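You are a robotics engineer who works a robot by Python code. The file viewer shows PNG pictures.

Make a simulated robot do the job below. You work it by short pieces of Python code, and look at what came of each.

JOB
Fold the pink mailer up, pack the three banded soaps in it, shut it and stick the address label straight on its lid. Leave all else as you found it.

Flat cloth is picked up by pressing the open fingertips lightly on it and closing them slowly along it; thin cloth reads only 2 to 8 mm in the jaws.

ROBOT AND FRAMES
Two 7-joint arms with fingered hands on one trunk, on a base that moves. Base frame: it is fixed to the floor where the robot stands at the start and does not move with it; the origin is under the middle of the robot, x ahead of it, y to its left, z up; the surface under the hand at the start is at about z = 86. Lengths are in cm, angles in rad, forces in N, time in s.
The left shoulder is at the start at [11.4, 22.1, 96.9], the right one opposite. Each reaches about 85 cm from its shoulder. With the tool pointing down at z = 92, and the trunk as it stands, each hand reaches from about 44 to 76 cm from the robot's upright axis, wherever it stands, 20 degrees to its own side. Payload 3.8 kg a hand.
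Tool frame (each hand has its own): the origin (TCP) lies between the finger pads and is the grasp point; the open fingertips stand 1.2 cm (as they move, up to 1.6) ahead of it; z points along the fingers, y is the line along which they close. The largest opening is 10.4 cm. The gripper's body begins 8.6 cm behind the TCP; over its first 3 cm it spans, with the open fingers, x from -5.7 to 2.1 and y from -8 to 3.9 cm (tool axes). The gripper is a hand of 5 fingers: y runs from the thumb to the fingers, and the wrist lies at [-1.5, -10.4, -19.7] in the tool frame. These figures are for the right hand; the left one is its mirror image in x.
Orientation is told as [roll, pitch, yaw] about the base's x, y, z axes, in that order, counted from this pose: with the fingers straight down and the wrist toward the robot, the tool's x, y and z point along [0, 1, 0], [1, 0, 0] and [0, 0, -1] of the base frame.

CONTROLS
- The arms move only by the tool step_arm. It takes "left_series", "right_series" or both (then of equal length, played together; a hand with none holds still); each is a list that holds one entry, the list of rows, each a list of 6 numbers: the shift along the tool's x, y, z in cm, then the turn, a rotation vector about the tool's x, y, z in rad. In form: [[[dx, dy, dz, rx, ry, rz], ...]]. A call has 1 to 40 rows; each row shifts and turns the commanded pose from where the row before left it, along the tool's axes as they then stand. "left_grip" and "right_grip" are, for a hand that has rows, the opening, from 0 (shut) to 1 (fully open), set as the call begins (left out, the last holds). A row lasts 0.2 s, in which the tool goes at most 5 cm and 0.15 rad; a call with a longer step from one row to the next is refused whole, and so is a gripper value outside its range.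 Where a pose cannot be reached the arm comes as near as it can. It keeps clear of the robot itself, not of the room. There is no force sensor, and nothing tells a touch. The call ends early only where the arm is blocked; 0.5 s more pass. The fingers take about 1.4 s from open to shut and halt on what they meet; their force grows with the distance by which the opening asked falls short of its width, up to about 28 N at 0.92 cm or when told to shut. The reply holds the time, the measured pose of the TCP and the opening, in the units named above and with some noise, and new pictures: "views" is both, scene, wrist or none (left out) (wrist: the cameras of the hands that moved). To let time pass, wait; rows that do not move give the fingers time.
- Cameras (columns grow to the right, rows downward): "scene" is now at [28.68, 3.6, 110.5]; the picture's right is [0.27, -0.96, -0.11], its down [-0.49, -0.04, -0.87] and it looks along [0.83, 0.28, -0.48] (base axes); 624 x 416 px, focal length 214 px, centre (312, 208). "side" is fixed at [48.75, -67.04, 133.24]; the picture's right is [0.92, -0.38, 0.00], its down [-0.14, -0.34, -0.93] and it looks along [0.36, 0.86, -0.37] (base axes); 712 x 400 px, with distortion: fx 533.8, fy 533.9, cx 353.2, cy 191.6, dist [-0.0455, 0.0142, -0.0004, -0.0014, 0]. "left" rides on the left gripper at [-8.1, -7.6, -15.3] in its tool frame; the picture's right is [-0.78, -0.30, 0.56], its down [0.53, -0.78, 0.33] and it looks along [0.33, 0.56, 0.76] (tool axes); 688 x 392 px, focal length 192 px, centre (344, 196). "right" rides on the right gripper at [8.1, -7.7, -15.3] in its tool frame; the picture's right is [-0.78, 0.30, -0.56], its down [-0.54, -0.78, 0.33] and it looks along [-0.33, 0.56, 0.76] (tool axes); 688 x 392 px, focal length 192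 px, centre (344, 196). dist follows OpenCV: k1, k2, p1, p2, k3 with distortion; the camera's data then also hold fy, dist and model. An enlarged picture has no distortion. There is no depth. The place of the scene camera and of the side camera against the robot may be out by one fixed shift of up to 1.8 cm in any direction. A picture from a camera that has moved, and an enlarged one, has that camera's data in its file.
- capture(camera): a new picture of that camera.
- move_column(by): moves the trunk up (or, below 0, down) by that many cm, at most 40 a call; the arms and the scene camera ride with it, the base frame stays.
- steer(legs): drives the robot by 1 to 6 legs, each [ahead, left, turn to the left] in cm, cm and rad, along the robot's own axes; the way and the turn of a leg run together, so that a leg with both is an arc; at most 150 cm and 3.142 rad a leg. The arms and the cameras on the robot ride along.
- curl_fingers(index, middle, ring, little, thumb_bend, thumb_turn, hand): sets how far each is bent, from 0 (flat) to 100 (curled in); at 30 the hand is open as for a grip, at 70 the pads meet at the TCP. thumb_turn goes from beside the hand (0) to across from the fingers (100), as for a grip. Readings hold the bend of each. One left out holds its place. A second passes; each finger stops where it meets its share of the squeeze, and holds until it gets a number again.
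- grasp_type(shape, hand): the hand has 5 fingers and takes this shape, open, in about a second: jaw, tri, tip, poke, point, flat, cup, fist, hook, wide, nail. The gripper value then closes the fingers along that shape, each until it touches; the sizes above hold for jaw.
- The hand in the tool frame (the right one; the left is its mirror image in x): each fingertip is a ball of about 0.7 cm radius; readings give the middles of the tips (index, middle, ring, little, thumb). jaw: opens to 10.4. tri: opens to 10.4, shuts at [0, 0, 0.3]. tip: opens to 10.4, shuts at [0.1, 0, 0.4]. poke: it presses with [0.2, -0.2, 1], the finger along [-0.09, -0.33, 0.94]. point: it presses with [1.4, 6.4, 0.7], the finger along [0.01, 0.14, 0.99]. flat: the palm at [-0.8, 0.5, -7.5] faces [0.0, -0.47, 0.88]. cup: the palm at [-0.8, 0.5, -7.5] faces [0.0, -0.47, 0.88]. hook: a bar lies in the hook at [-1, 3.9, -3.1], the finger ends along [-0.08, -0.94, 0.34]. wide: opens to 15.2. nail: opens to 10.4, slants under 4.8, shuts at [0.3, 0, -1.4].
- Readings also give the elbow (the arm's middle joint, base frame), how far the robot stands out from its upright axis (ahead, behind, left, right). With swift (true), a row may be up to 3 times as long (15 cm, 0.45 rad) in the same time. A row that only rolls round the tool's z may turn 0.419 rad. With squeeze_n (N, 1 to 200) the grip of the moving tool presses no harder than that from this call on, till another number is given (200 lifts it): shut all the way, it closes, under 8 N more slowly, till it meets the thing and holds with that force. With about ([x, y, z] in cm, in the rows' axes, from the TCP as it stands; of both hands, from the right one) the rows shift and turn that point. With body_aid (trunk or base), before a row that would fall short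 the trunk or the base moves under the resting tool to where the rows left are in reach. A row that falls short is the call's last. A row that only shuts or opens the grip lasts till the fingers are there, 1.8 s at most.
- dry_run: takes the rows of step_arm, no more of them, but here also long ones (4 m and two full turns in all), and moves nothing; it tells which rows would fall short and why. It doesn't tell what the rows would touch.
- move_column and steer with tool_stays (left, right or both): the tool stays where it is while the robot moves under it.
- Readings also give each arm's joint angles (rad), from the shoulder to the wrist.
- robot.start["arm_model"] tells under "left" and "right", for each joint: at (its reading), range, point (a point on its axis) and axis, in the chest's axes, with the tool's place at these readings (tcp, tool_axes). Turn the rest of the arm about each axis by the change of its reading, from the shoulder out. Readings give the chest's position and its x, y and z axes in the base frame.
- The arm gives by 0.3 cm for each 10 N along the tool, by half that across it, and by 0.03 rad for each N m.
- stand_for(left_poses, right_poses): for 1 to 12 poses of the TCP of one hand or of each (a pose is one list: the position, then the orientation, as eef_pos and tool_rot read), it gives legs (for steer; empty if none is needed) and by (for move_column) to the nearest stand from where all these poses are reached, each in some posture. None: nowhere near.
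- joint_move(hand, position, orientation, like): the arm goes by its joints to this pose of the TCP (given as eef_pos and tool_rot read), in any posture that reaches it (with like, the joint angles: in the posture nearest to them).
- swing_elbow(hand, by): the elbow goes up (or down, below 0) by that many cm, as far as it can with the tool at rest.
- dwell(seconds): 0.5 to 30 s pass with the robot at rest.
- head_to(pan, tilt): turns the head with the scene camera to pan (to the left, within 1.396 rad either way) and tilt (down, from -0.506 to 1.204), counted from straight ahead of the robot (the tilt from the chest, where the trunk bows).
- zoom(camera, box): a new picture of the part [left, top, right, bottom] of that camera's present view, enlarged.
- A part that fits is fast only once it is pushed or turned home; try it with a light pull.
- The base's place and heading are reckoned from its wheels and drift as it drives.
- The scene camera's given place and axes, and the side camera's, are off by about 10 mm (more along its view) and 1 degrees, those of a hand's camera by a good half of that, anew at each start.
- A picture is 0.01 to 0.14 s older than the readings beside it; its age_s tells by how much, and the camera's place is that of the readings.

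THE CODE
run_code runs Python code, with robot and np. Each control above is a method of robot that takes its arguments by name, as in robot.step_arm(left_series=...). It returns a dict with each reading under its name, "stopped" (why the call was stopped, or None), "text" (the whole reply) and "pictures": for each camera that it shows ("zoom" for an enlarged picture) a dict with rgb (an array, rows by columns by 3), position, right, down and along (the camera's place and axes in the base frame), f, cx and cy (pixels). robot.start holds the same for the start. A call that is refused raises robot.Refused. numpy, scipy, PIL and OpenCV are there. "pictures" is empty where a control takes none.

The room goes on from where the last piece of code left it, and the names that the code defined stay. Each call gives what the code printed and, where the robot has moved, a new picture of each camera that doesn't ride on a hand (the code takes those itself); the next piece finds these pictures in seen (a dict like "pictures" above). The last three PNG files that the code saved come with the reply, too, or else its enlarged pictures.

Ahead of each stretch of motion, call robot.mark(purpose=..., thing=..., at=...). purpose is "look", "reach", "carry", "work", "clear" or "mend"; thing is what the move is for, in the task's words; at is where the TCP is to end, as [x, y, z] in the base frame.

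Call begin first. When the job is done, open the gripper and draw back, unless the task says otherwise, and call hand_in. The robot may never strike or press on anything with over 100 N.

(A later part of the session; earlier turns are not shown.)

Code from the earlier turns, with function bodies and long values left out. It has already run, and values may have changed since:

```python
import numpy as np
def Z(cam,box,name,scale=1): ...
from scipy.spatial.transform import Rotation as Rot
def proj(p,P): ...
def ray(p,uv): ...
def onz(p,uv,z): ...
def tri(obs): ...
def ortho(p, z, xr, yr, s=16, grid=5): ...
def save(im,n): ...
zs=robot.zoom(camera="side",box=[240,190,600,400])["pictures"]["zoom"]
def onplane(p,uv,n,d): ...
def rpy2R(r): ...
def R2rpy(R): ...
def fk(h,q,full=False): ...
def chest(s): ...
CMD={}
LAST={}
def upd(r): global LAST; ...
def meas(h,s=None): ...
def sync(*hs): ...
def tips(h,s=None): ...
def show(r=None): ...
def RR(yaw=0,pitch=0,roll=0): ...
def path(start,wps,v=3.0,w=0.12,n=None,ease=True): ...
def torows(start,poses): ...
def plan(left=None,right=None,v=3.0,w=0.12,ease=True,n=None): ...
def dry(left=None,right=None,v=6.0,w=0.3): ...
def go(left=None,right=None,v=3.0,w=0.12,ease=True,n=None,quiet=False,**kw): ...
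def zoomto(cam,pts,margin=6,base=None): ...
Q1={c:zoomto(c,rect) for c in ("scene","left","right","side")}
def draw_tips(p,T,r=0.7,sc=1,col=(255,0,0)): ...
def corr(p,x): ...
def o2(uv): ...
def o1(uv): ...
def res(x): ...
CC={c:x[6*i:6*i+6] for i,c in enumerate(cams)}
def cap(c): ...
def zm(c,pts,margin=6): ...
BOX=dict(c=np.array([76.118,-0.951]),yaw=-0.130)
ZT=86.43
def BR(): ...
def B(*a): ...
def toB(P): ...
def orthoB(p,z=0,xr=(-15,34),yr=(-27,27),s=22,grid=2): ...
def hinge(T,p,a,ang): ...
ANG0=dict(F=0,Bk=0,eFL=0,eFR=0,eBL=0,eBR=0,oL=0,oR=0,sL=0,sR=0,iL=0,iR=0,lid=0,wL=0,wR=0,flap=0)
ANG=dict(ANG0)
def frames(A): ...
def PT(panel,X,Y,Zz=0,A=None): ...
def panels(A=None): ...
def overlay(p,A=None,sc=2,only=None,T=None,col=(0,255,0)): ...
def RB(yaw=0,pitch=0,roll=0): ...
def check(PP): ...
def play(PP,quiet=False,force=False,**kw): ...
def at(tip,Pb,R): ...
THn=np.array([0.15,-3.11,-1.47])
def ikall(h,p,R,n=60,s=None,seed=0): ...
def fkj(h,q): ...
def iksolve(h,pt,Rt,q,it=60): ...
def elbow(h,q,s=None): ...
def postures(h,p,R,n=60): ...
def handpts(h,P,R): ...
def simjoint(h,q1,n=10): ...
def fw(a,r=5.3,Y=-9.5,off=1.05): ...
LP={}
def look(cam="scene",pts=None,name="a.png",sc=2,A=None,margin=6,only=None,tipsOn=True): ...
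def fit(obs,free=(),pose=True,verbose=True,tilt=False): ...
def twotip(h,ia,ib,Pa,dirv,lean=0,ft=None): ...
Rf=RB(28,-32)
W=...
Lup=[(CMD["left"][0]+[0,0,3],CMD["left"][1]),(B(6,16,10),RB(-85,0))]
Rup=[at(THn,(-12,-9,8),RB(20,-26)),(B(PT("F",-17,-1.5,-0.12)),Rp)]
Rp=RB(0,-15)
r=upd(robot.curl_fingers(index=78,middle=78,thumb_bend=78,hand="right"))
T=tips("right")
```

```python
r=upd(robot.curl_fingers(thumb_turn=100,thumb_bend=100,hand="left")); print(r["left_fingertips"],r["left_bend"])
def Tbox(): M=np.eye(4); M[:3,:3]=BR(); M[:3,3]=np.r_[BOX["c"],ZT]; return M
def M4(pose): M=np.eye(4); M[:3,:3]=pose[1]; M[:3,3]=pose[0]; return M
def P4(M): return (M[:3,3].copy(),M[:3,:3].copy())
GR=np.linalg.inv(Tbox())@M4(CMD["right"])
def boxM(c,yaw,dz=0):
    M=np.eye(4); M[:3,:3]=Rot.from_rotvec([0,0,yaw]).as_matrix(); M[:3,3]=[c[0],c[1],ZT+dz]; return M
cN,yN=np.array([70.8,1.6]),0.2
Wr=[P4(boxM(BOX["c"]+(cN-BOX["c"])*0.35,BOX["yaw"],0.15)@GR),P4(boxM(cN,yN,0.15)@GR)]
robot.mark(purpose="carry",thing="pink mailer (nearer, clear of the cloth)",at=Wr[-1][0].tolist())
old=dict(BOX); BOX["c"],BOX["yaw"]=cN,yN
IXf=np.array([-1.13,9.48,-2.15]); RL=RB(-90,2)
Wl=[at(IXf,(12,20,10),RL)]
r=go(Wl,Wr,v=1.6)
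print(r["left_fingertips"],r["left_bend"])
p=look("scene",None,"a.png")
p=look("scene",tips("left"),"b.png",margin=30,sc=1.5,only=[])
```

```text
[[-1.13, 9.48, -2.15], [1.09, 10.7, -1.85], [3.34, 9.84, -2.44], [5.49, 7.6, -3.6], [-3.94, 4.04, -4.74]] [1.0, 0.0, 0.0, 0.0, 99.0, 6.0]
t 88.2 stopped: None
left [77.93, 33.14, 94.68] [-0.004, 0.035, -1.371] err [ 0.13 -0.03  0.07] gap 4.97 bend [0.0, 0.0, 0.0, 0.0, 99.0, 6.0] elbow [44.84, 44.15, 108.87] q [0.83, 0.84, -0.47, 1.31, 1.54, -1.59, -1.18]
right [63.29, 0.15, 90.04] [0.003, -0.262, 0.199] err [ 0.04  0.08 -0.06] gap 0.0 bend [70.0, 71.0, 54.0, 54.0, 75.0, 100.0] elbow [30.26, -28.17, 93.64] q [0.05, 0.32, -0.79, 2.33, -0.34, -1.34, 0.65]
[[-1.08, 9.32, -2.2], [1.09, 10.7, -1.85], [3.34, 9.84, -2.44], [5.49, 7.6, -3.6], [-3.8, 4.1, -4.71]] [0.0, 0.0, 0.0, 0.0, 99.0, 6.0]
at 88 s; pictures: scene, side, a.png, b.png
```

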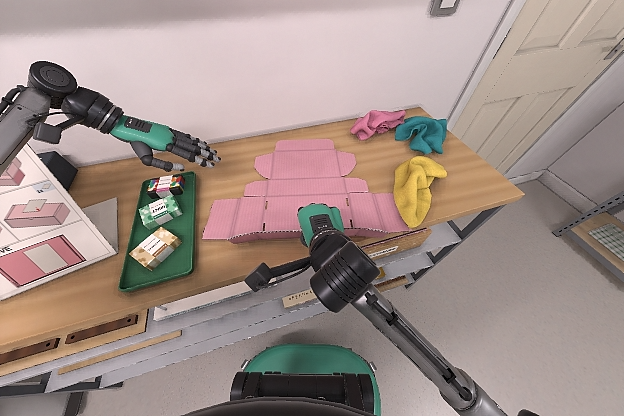

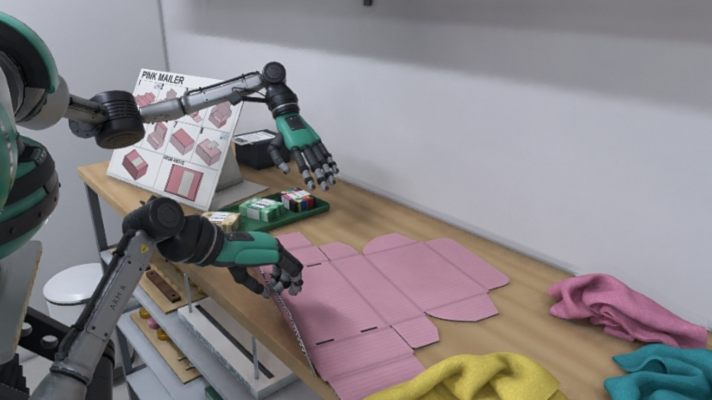

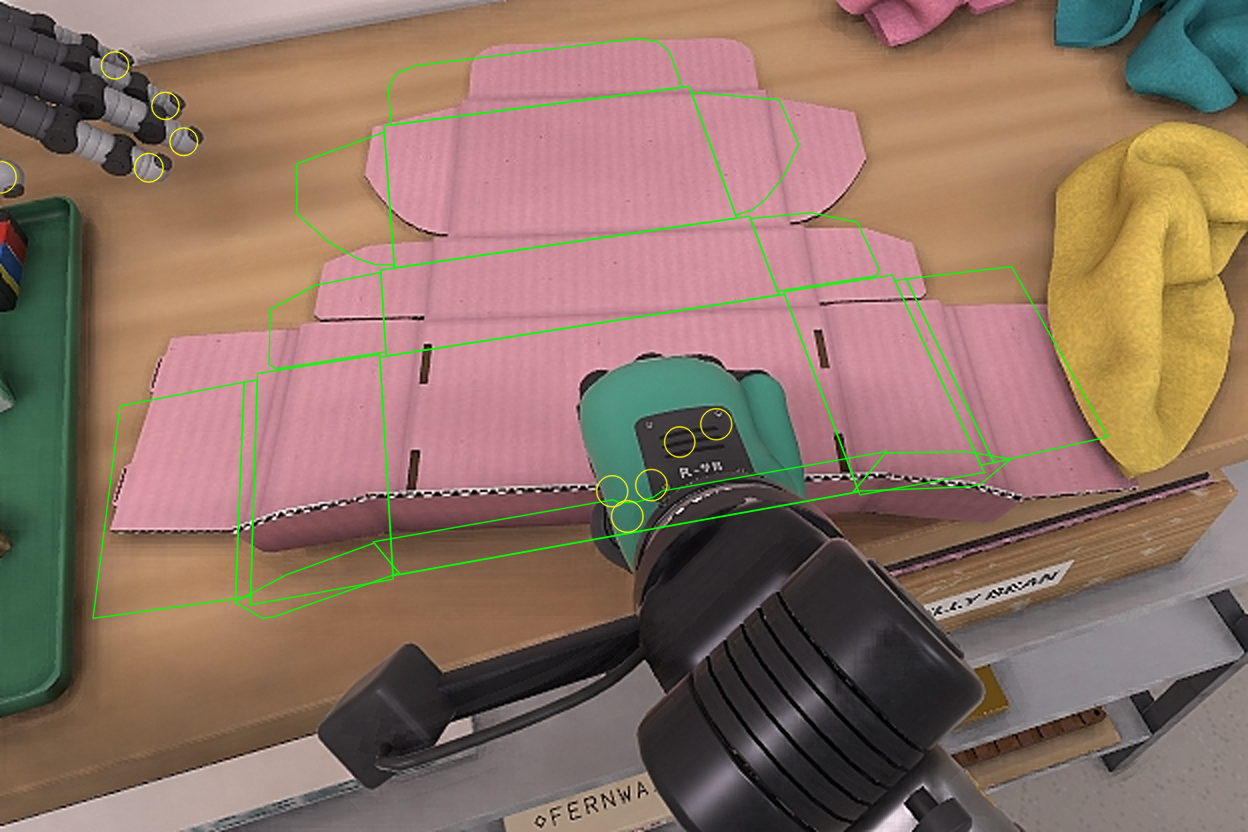

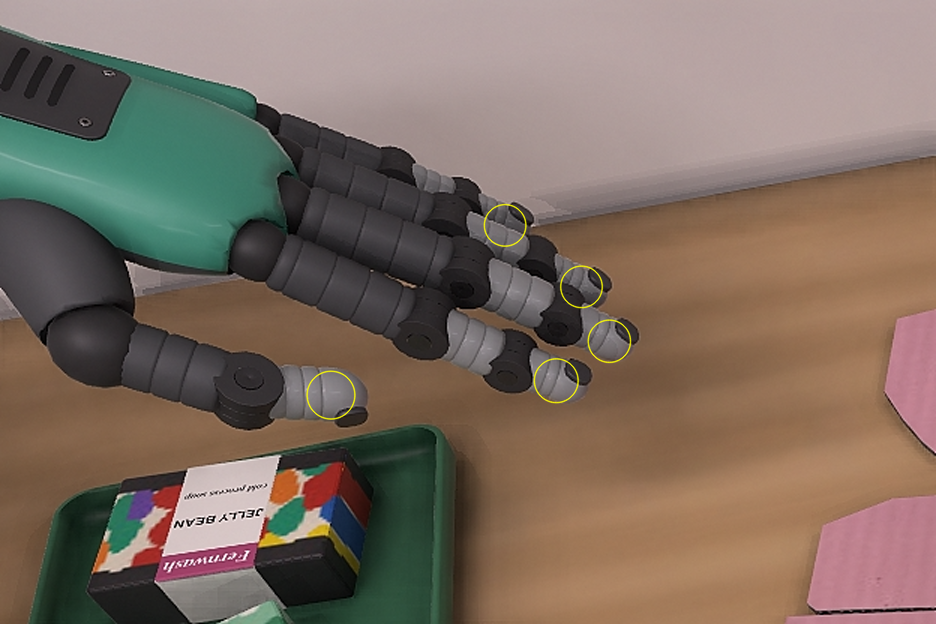

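```python
ANG["F"]=80
fit([("a",(112,530),"iL",-6.05,24.78),("a",(171,338),"iL",6.05,24.78),("a",(856,111),"wR",23.4,-15.75),("a",(913,243),"eBR",11.3,-17.2),("a",(323,262),"eBL",11.3,17.2),("a",(373,128),"wL",23.4,15.75),("a",(237,529),"eFL",-11.3,17.2),("a",(1022,497),"eFR",-11.3,-17.2),("a",(372,495),"F",-13.1,11),("a",(1138,488),"iR",-6.05,-24.78)],["F","eFL","eFR"])
print(toB(tips("right")),LAST["right_fingertips"])
robot.mark(purpose="reach",thing="back wall of the pink mailer",at=at(IXf,(12.3,9.5,1),RB(-90,2))[0].tolist())
r=upd(robot.grasp_type(shape="jaw",hand="left"))
r=upd(robot.curl_fingers(index=0,middle=0,ring=0,little=0,thumb_bend=100,hand="left")); print(r["left_fingertips"],r["left_bend"])
p=look("scene",tips("left"),"b.png",margin=30,sc=1.5,only=[])
p=look("side",tips("left"),"c.png",margin=40,sc=1.5,only=[])
```

```text
BOX [71.51  0.56] 0.0468 {'F': 74.5, 'eFL': -7.1, 'eFR': -7.4} res [0.18 0.08 0.12 0.06 0.12 0.1  0.01 0.05 0.05 0.13]
[[-7.131  0.89   3.764]
 [-7.134 -0.873  4.152]
 [-4.973 -2.28   4.279]
 [-4.892 -3.91   5.482]
 [-8.379  0.262  3.624]] [[0.74, 1.22, 0.17], [-1.0, 1.06, -0.28], [-2.72, 2.95, 0.09], [-4.34, 3.1, -1.12], [0.31, -0.1, -0.04]]
[[-1.18, 9.55, -2.3], [1.17, 9.77, -1.3], [3.24, 9.7, -2.41], [5.33, 7.51, -3.59], [-1.27, 3.65, -3.25]] [1.0, 6.0, 1.0, 0.0, 100.0, 66.0]
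at 91 s; pictures: scene, side, b.png, c.png
```

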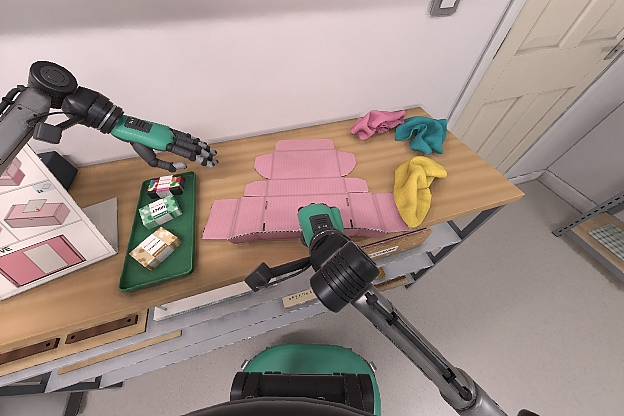

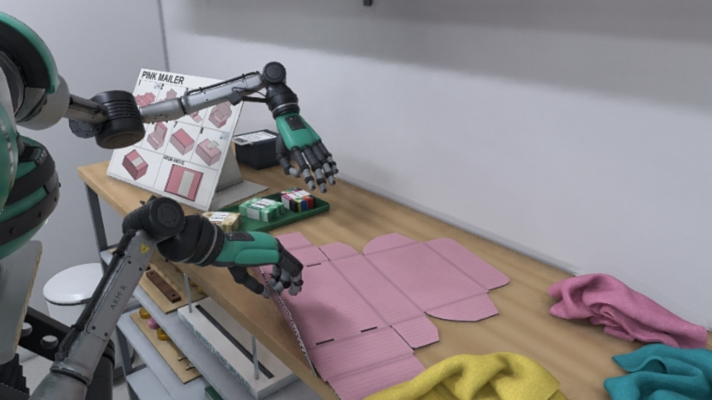

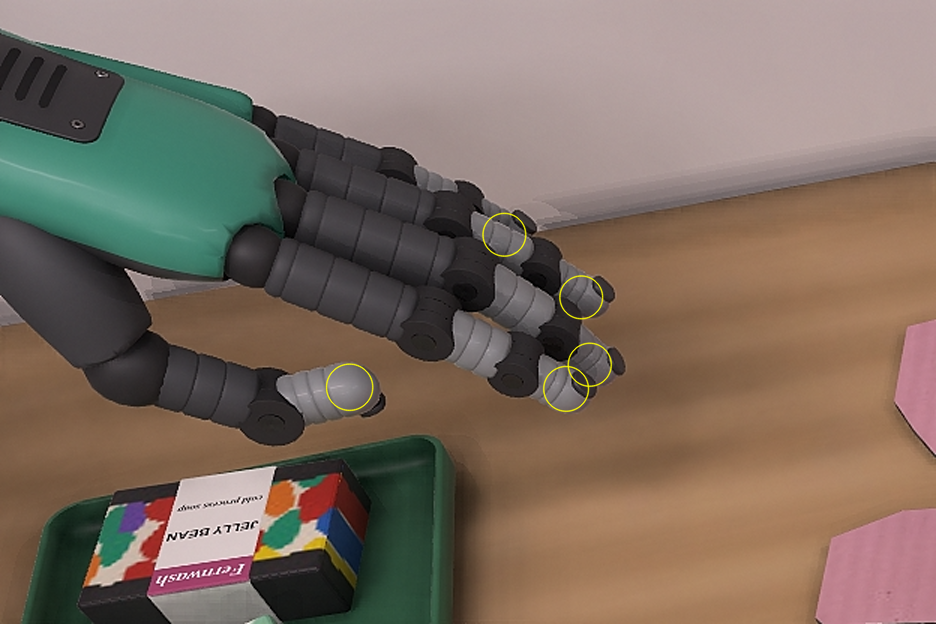

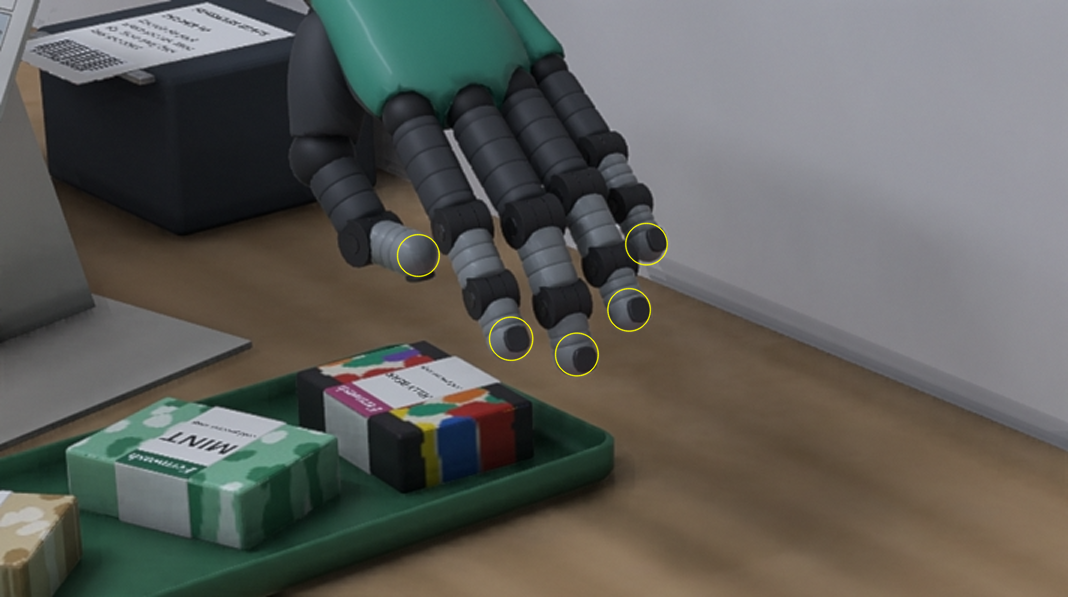

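```python
GR=np.linalg.inv(Tbox())@M4(CMD["right"])
def rollM(deg,dz):
    M=hinge(np.eye(4),(0,-11.33,-0.25),(1,0,0),deg); M[2,3]+=dz; return M
Wr=[P4(Tbox()@rollM(a,d)@GR) for a,d in ((7,0.6),(15,1.2))]
RL=RB(-90,0)
robot.mark(purpose="work",thing="tip the pink mailer up to get under its back wall",at=Wr[-1][0].tolist())
r=go([at(IXf,(12,21,5),RL)],Wr,v=1.5,w=0.06)
print(r["left_fingertips"],toB(tips("left")))
p=look("scene",None,"a.png")
p=look("left",B([[6,18,0],[26,18,7],[6,5,8],[26,5,0]]),"b.png",only=["Bk","eBL","lid","wL"],sc=1.6)
```

```text
t 92.5 stopped: None
left [83.16, 31.59, 89.28] [-0.005, 0.004, -1.523] err [-0.04 -0.03  0.  ] gap 5.67 bend [0.0, 0.0, 1.0, 0.0, 100.0, 80.0] elbow [51.57, 37.94, 109.84] q [1.06, 0.58, -0.59, 0.78, 1.44, -1.61, -1.55]
right [63.39, -1.43, 94.22] [0.271, -0.297, 0.127] err [ 0.08 -0.1   0.15] gap 0.0 bend [70.0, 71.0, 54.0, 54.0, 75.0, 100.0] elbow [28.3, -31.53, 94.56] q [-0.03, 0.42, -0.6, 2.47, -0.07, -1.22, 0.72]
[[-1.21, 9.63, -2.49], [1.1, 10.61, -1.85], [3.24, 9.7, -2.41], [5.33, 7.51, -3.59], [-0.74, 2.47, -1.69]] [[11.904 20.808  5.307]
 [14.212 19.833  4.652]
 [16.354 20.743  5.205]
 [18.448 22.93   6.383]
 [12.363 27.971  4.534]]
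at 92 s; pictures: scene, side, a.png, b.png
```

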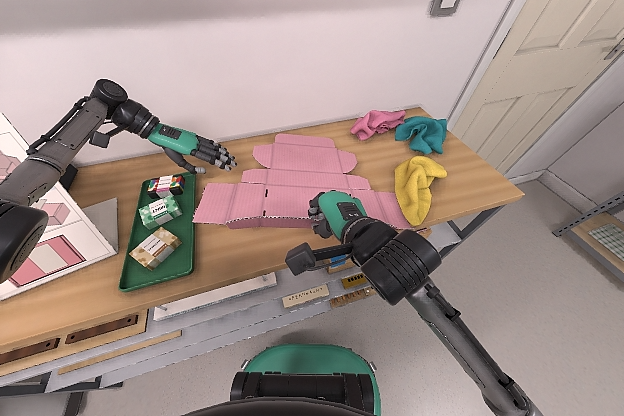

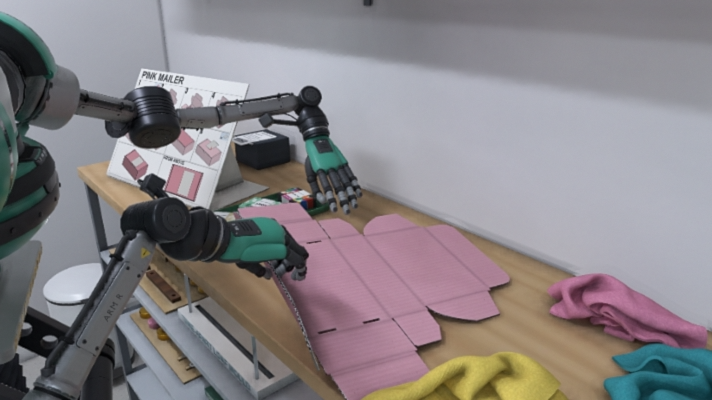

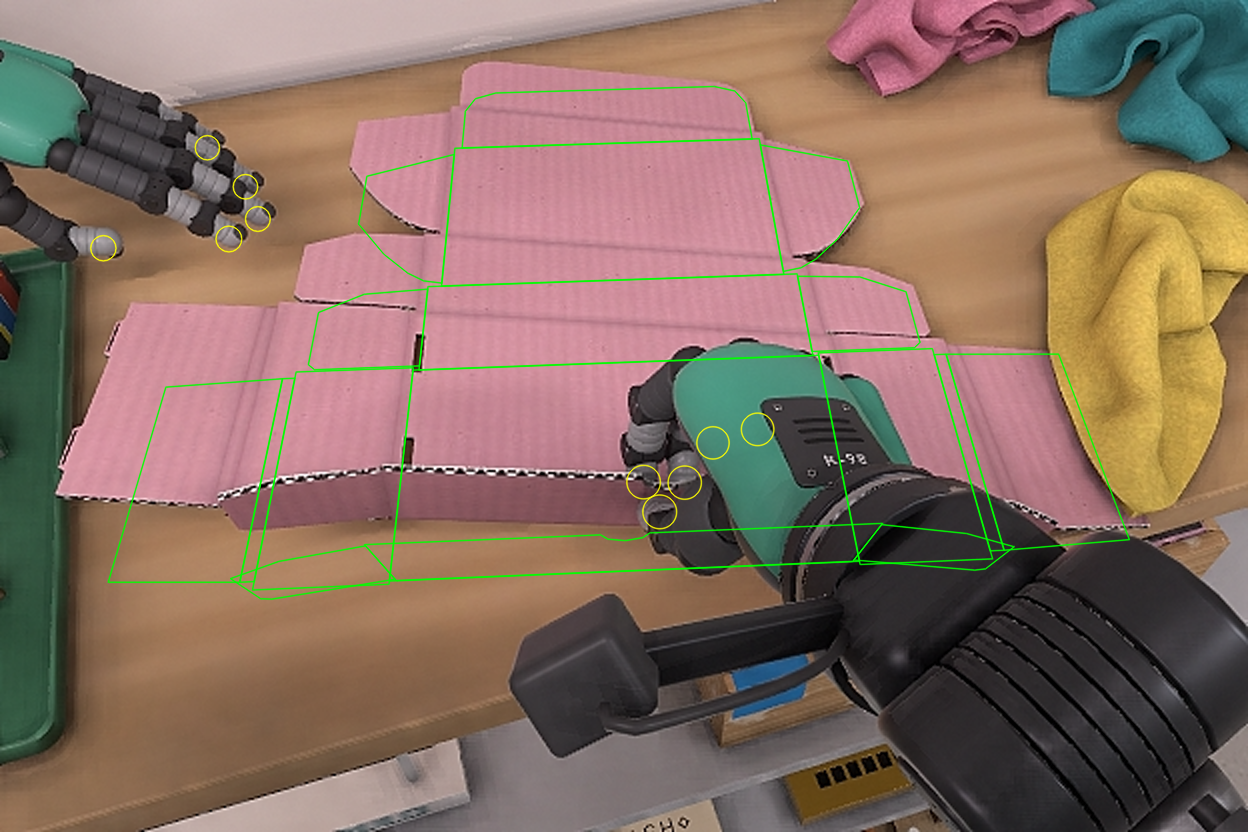

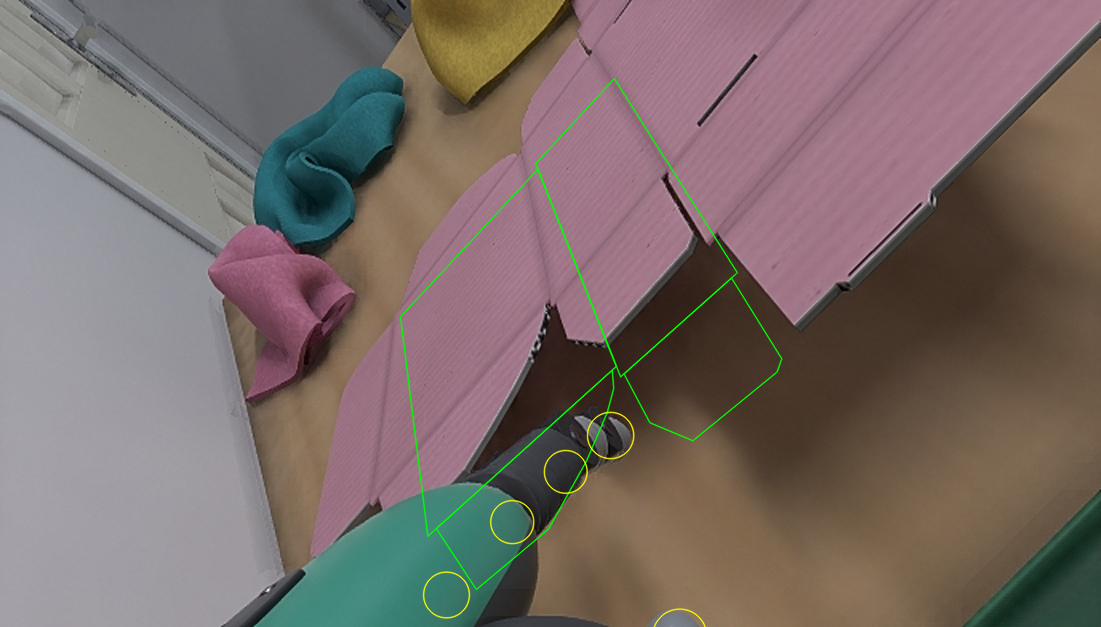

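```python
def T2(*obs):
    X,e=tri([(LP[k][0],np.array(uv)/LP[k][1]) for k,uv in obs]); return toB(X).round(2),np.round(e,2)
print("ear corner",T2(("a",(304,243)),("b",(605,344))))
print("ear hinge top",T2(("a",(437,233)),("b",(549,304))))
print("ear bottom",T2(("a",(296,296)),("b",(697,237))))
print("panel back corner",T2(("a",(131,303)),("b",(797,325))))
print("lid corner",T2(("a",(449,106)),("b",(373,503))))
print(LAST["left_fingertips"])
```

```text
ear corner (array([11.16, 16.67,  5.25]), array([0.18, 0.18]))
ear hinge top (array([13.23,  9.84,  3.94]), array([0.06, 0.06]))
ear bottom (array([ 6.82, 16.36,  5.61]), array([0.18, 0.18]))
panel back corner (array([ 5.74, 24.03,  6.71]), array([0.11, 0.11]))
lid corner (array([25.89, 10.08,  3.21]), array([0.12, 0.12]))
[[-1.21, 9.63, -2.49], [1.1, 10.61, -1.85], [3.24, 9.7, -2.41], [5.33, 7.51, -3.59], [-0.74, 2.47, -1.69]]
at 92 s; pictures: none, as the robot has not moved
```

```python
IXf=np.array([-1.2,9.6,-2.45]); RL=RB(-92,2)
def bw(a,r=5.5,Y=10,off=1.0): return PT("Bk",6.62+r,Y,-off,dict(Bk=a))
robot.mark(purpose="reach",thing="back wall of the pink mailer",at=at(IXf,bw(48),RL)[0].tolist())
r=go([at(IXf,(12.2,19.8,2.6),RL),at(IXf,(12.2,15,2.3),RL),at(IXf,(12,10,2.3),RL)],v=1.5,quiet=True)
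p=look("scene",None,"b.png",only=[])
r=go([at(IXf,bw(45),RL)],[P4(Tbox()@rollM(5,0.1)@GR)],v=1.0,w=0.05)
print(r["left_fingertips"],toB(tips("left")))
p=look("scene",None,"a.png")
```

```text
t 97.8 stopped: None
left [83.22, 20.73, 87.45] [-0.005, 0.036, -1.559] err [-0.11 -0.04 -0.05] gap 6.37 bend [0.0, 0.0, 0.0, 0.0, 100.0, 79.0] elbow [52.01, 34.52, 107.68] q [1.0, 0.47, -0.68, 0.95, 1.39, -1.51, -1.36]
right [63.32, -0.54, 91.14] [0.089, -0.278, 0.176] err [ 0.05 -0.23 -0.02] gap 0.0 bend [69.0, 71.0, 54.0, 54.0, 75.0, 100.0] elbow [29.52, -29.61, 93.82] q [0.02, 0.36, -0.74, 2.38, -0.26, -1.29, 0.68]
[[-1.38, 10.32, -3.43], [1.1, 10.61, -1.85], [3.24, 9.73, -2.49], [5.33, 7.51, -3.59], [-0.52, 2.64, -1.57]] [[10.917  9.215  4.083]
 [13.379  8.896  2.481]
 [15.551  9.677  3.142]
 [17.722 11.782  4.311]
 [12.038 16.923  2.497]]
at 98 s; pictures: scene, side, b.png, a.png
```

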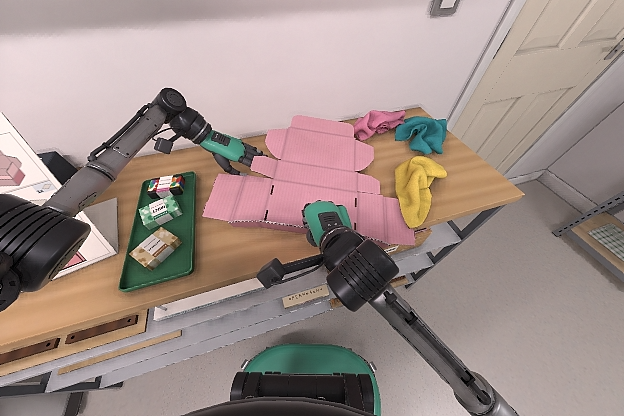

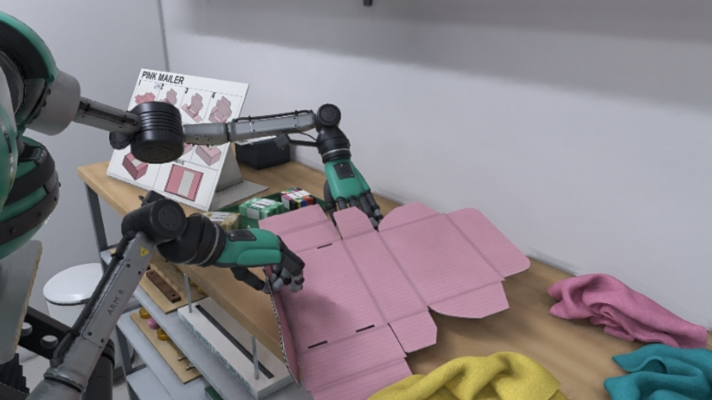

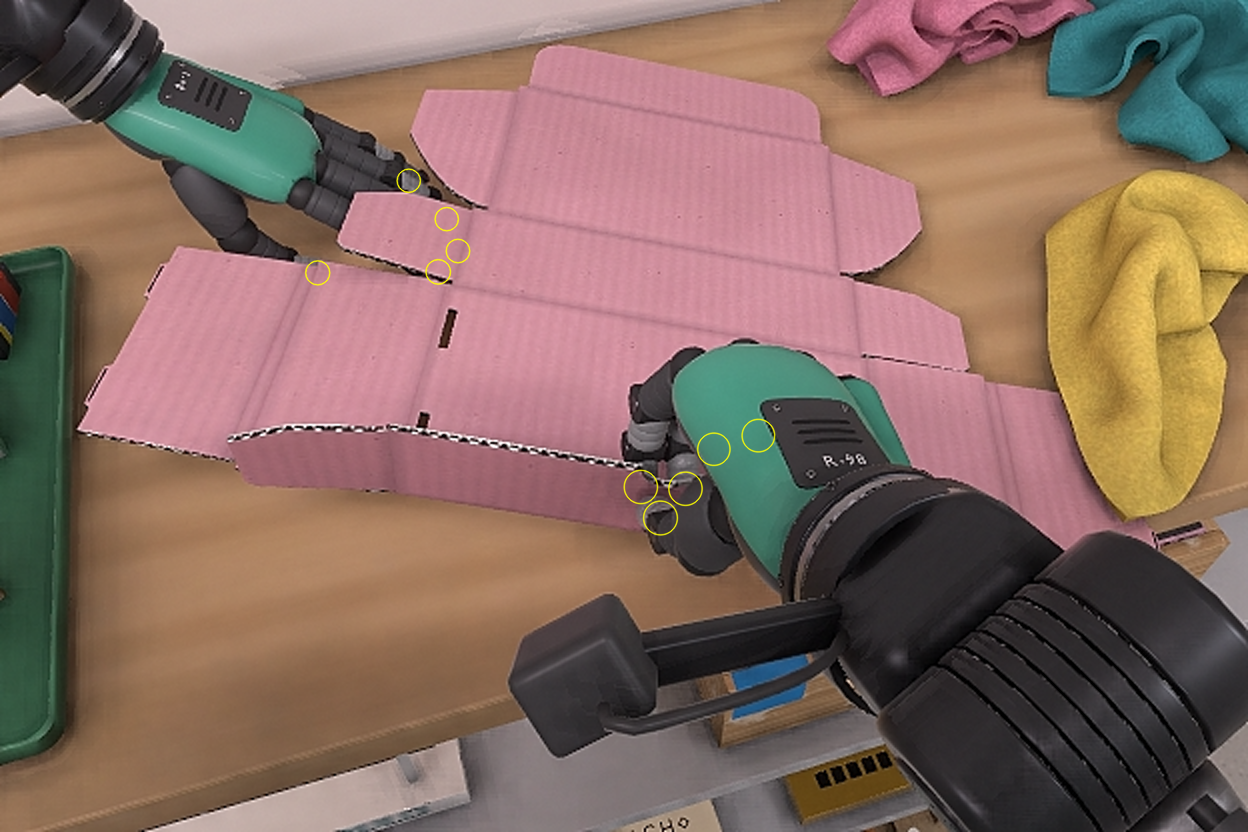

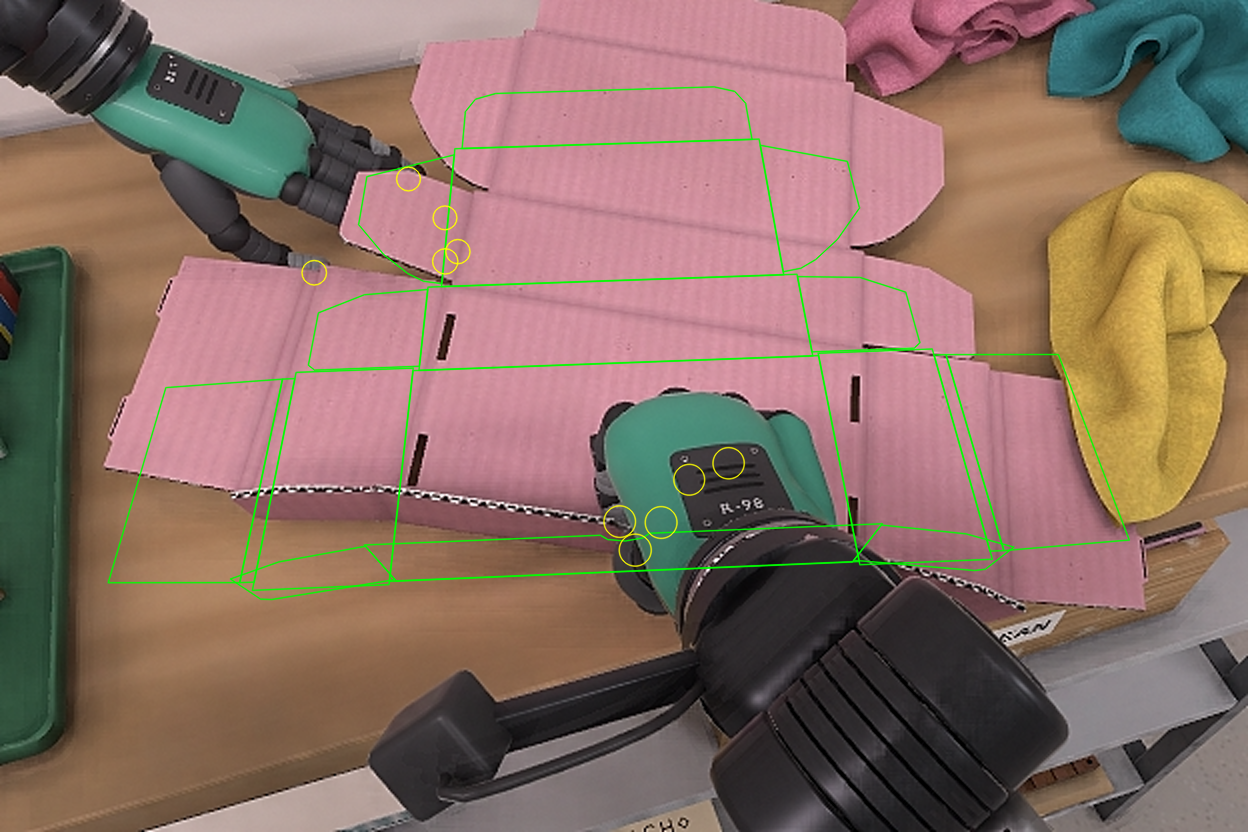

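```python
ANG.update(roll=0,pitch=0,dz=0); ANG0.update(roll=0,pitch=0,dz=0)
_frames=frames
def frames(A):
    T=_frames(A)
    M=hinge(hinge(np.eye(4),(-6.62,0,0),(0,-1,0),A.get("pitch",0)),(0,0,0),(1,0,0),A.get("roll",0)); M[2,3]+=A.get("dz",0)
    return {k:M@v for k,v in T.items()}
p=look("side",None,"b.png",sc=1.8,only=[])
p=look("scene",B([[-14,26,0],[-14,-26,0],[32,10,8],[32,-10,8]]),"a.png",only=[])
```

```text
at 98 s; pictures: b.png, a.png
```

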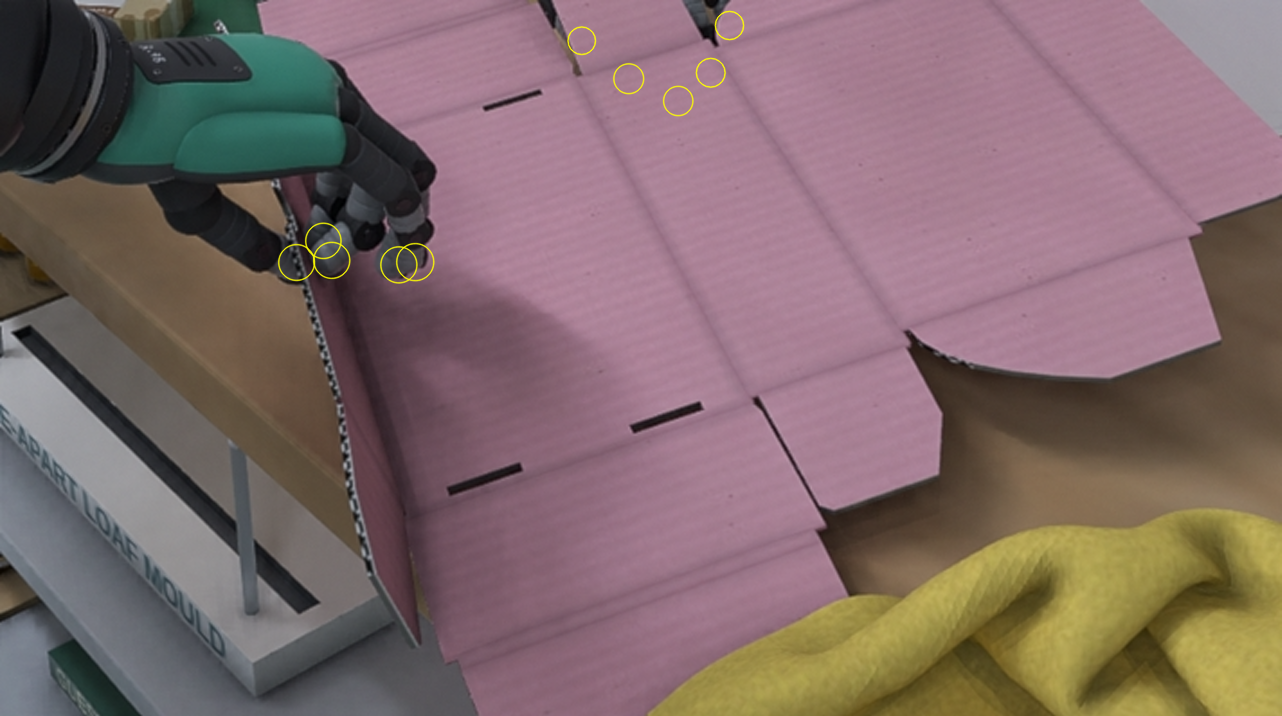

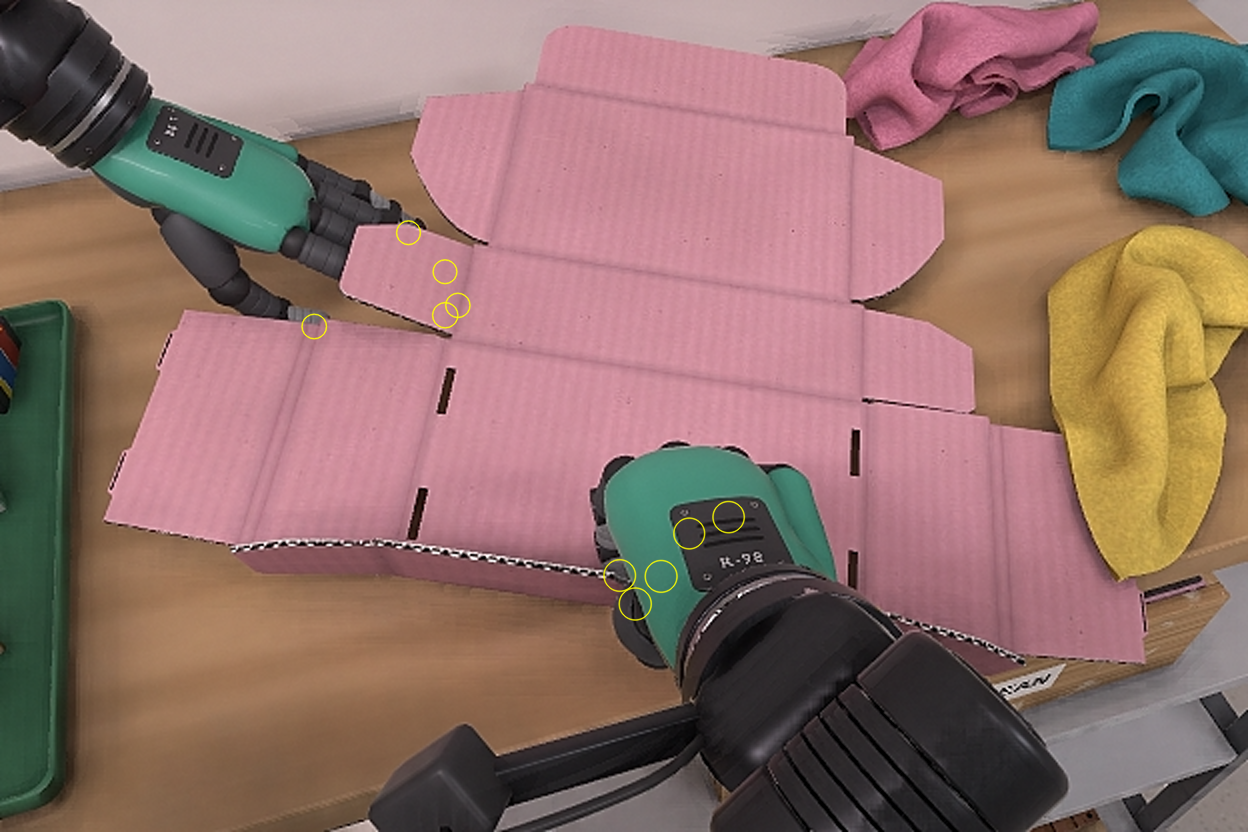

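```python
BOX["yaw"]=-0.1
fit([("a",(446,391),"base",3.5,10.66),("a",(418,514),"base",-3.5,10.66),("a",(855,452),"base",3.5,-10.66),("b",(512,100),"base",3.5,10.66),("b",(666,417),"base",3.5,-10.66),("b",(485,479),"base",-3.5,-10.66),
("a",(105,520),"iL",-6.05,24.78),("a",(185,311),"iL",6.05,24.78),("a",(1144,661),"iR",-6.05,-24.78),("a",(942,181),"wR",23.4,-15.75),("b",(1220,341),"wR",23.4,-15.75),("a",(525,85),"lid",26,10.2),("b",(1200,230),"lid",26,-10.2),("a",(359,226),"eBL",11.3,17.2),("a",(972,348),"eBR",11.3,-17.2),("b",(939,474),"eBR",11.3,-17.2),("a",(378,542),"F",-13.1,11),("a",(232,548),"eFL",-11.3,17.2)],["roll","pitch","dz","F","Bk","lid","eBL","oL","oR","eFL"])
print(toB(tips("left")),toB(tips("right")))
Tb=frames(ANG)["Bk"]; print("index in wall coords",(np.linalg.inv(Tb)@np.r_[toB(tips("left")[0]),1])[:3])
```

```text
BOX [71.6  -0.77] -0.1099 {'roll': 7.1, 'pitch': 9.7, 'dz': 1.6, 'F': 79.7, 'Bk': -2.1, 'lid': 1.9, 'eBL': 22.5, 'oL': -0.5, 'oR': 2.0, 'eFL': -7.0} res [0.04 0.03 0.06 0.06 0.05 0.01 0.08 0.03 0.08 0.08 0.05 0.05 0.05 0.07 0.01 0.02 0.11 0.01]
[[ 9.109 12.12   4.083]
 [11.591 12.189  2.481]
 [13.615 13.3    3.142]
 [15.43  15.717  4.311]
 [ 9.014 19.908  2.497]] [[-7.153  0.422  5.064]
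 [-7.114 -1.405  5.245]
 [-4.682 -2.444  5.201]
 [-4.337 -4.137  6.263]
 [-8.356 -0.402  4.784]]
index in wall coords [ 9.365 12.003 -1.593]
at 98 s; pictures: none, as the robot has not moved
```

```python
robot.mark(purpose="reach",thing="pink mailer (hold its floor)",at=B(-2.5,-2.5,0).tolist())
r=upd(robot.curl_fingers(index=50,middle=50,thumb_bend=50,hand="right"))
p0,R0_=CMD["right"]
r=go(right=[(p0-R0_[:,2]*5,R0_),(B(-4,-4,12),RB(55,-5))],v=2.5,quiet=True)
r=upd(robot.curl_fingers(index=12,middle=96,ring=96,little=96,thumb_bend=8,hand="right")); print(r["right_fingertips"],r["right_bend"])
p=look("scene",B([[-14,26,0],[-14,-26,0],[32,10,8],[32,-10,8]]),"a.png")
p=look("side",B([[-14,26,6],[-14,-26,0],[32,10,8],[32,-10,0]]),"b.png",sc=1.8)
```

```text
[[0.81, 6.48, -0.07], [-1.08, 0.39, -0.55], [-2.57, 0.11, -0.82], [-3.86, 0.4, -1.61], [-1.45, -7.24, -0.61]] [27.0, 74.0, 74.0, 73.0, 1.0, 100.0]
at 103 s; pictures: scene, side, a.png, b.png
```

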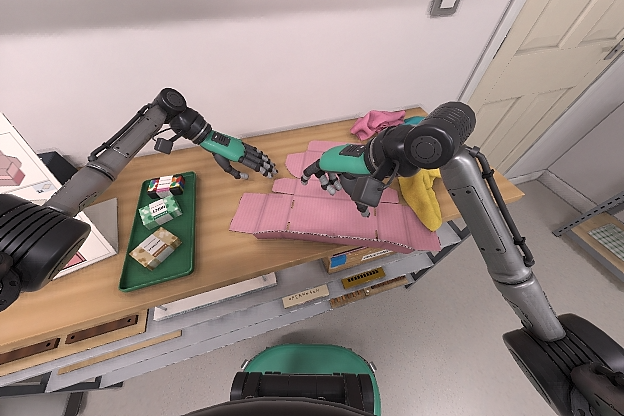

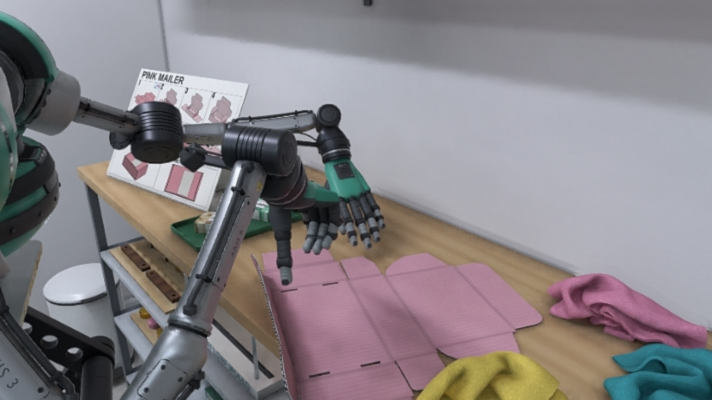

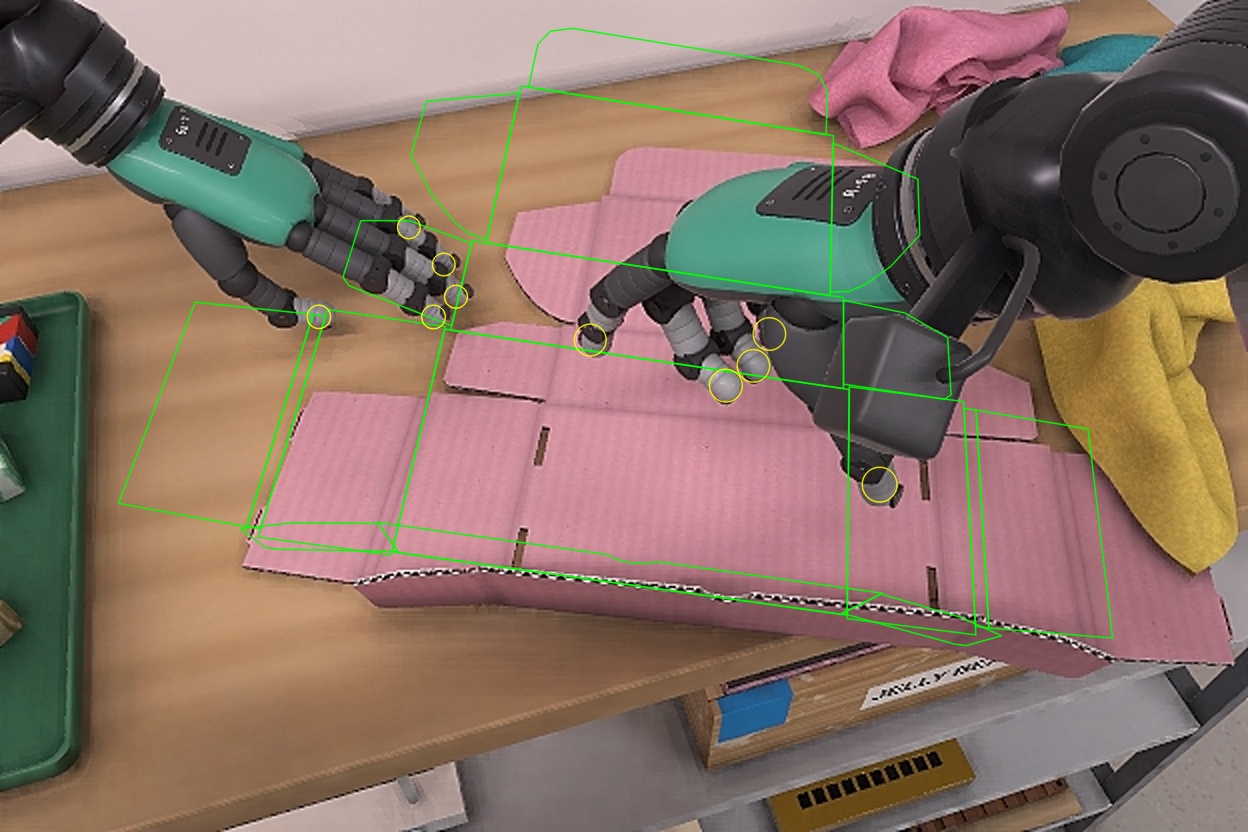

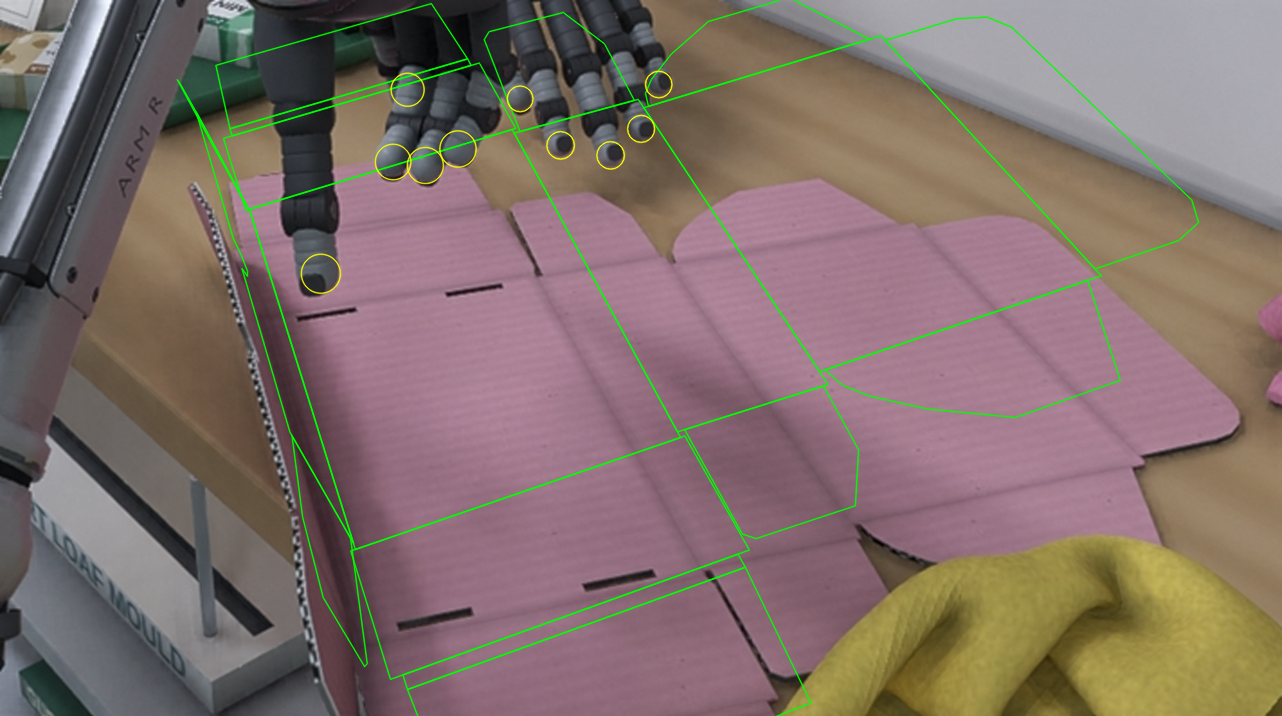

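```python
ANG.update(ANG0); ANG.update(F=74.5,eFL=-7,eFR=-7,eBL=10)
fit([("a",(542,446),"base",3.5,10.66),("a",(924,478),"base",3.5,-10.66),("b",(474,290),"base",3.5,10.66),("b",(619,579),"base",3.5,-10.66),("b",(435,619),"base",-3.5,-10.66),("b",(327,314),"base",-3.5,10.66),
("a",(244,566),"iL",-6.05,24.78),("a",(314,393),"iL",6.05,24.78),("a",(1232,663),"iR",-6.05,-24.78),("a",(518,212),"wL",23.4,15.75),("a",(457,335),"eBL",11.3,17.2),("a",(480,568),"F",-13.1,11),("a",(354,582),"eFL",-11.3,17.2)],["F","eBL","eFL"])
pn=zm("side",[[70,-22,86],[90,-18,95],[90,-32,95],[80,-30,86]],25)
save(np.hstack([ortho(corr(zs,CC["side"]),90,(62,100),(-40,-12),s=16,grid=2),ortho(pn,90,(62,100),(-40,-12),s=16,grid=2)]),"c.png")
pc=zm("scene",[[64,-20,86],[92,-18,95],[92,-38,95],[64,-38,86]],4)
save(np.hstack([ortho(corr(Q1["scene"],CC["scene"]),87,(60,98),(-42,-14),s=16,grid=2),ortho(pc,87,(60,98),(-42,-14),s=16,grid=2)]),"b.png")
```

```text
BOX [70.25 -5.69] -0.1117 {'F': 73.7, 'eBL': 2.3, 'eFL': -7.3} res [0.03 0.06 0.03 0.07 0.03 0.02 0.09 0.12 0.09 0.14 0.05 0.   0.04]
at 103 s; pictures: c.png, b.png
```

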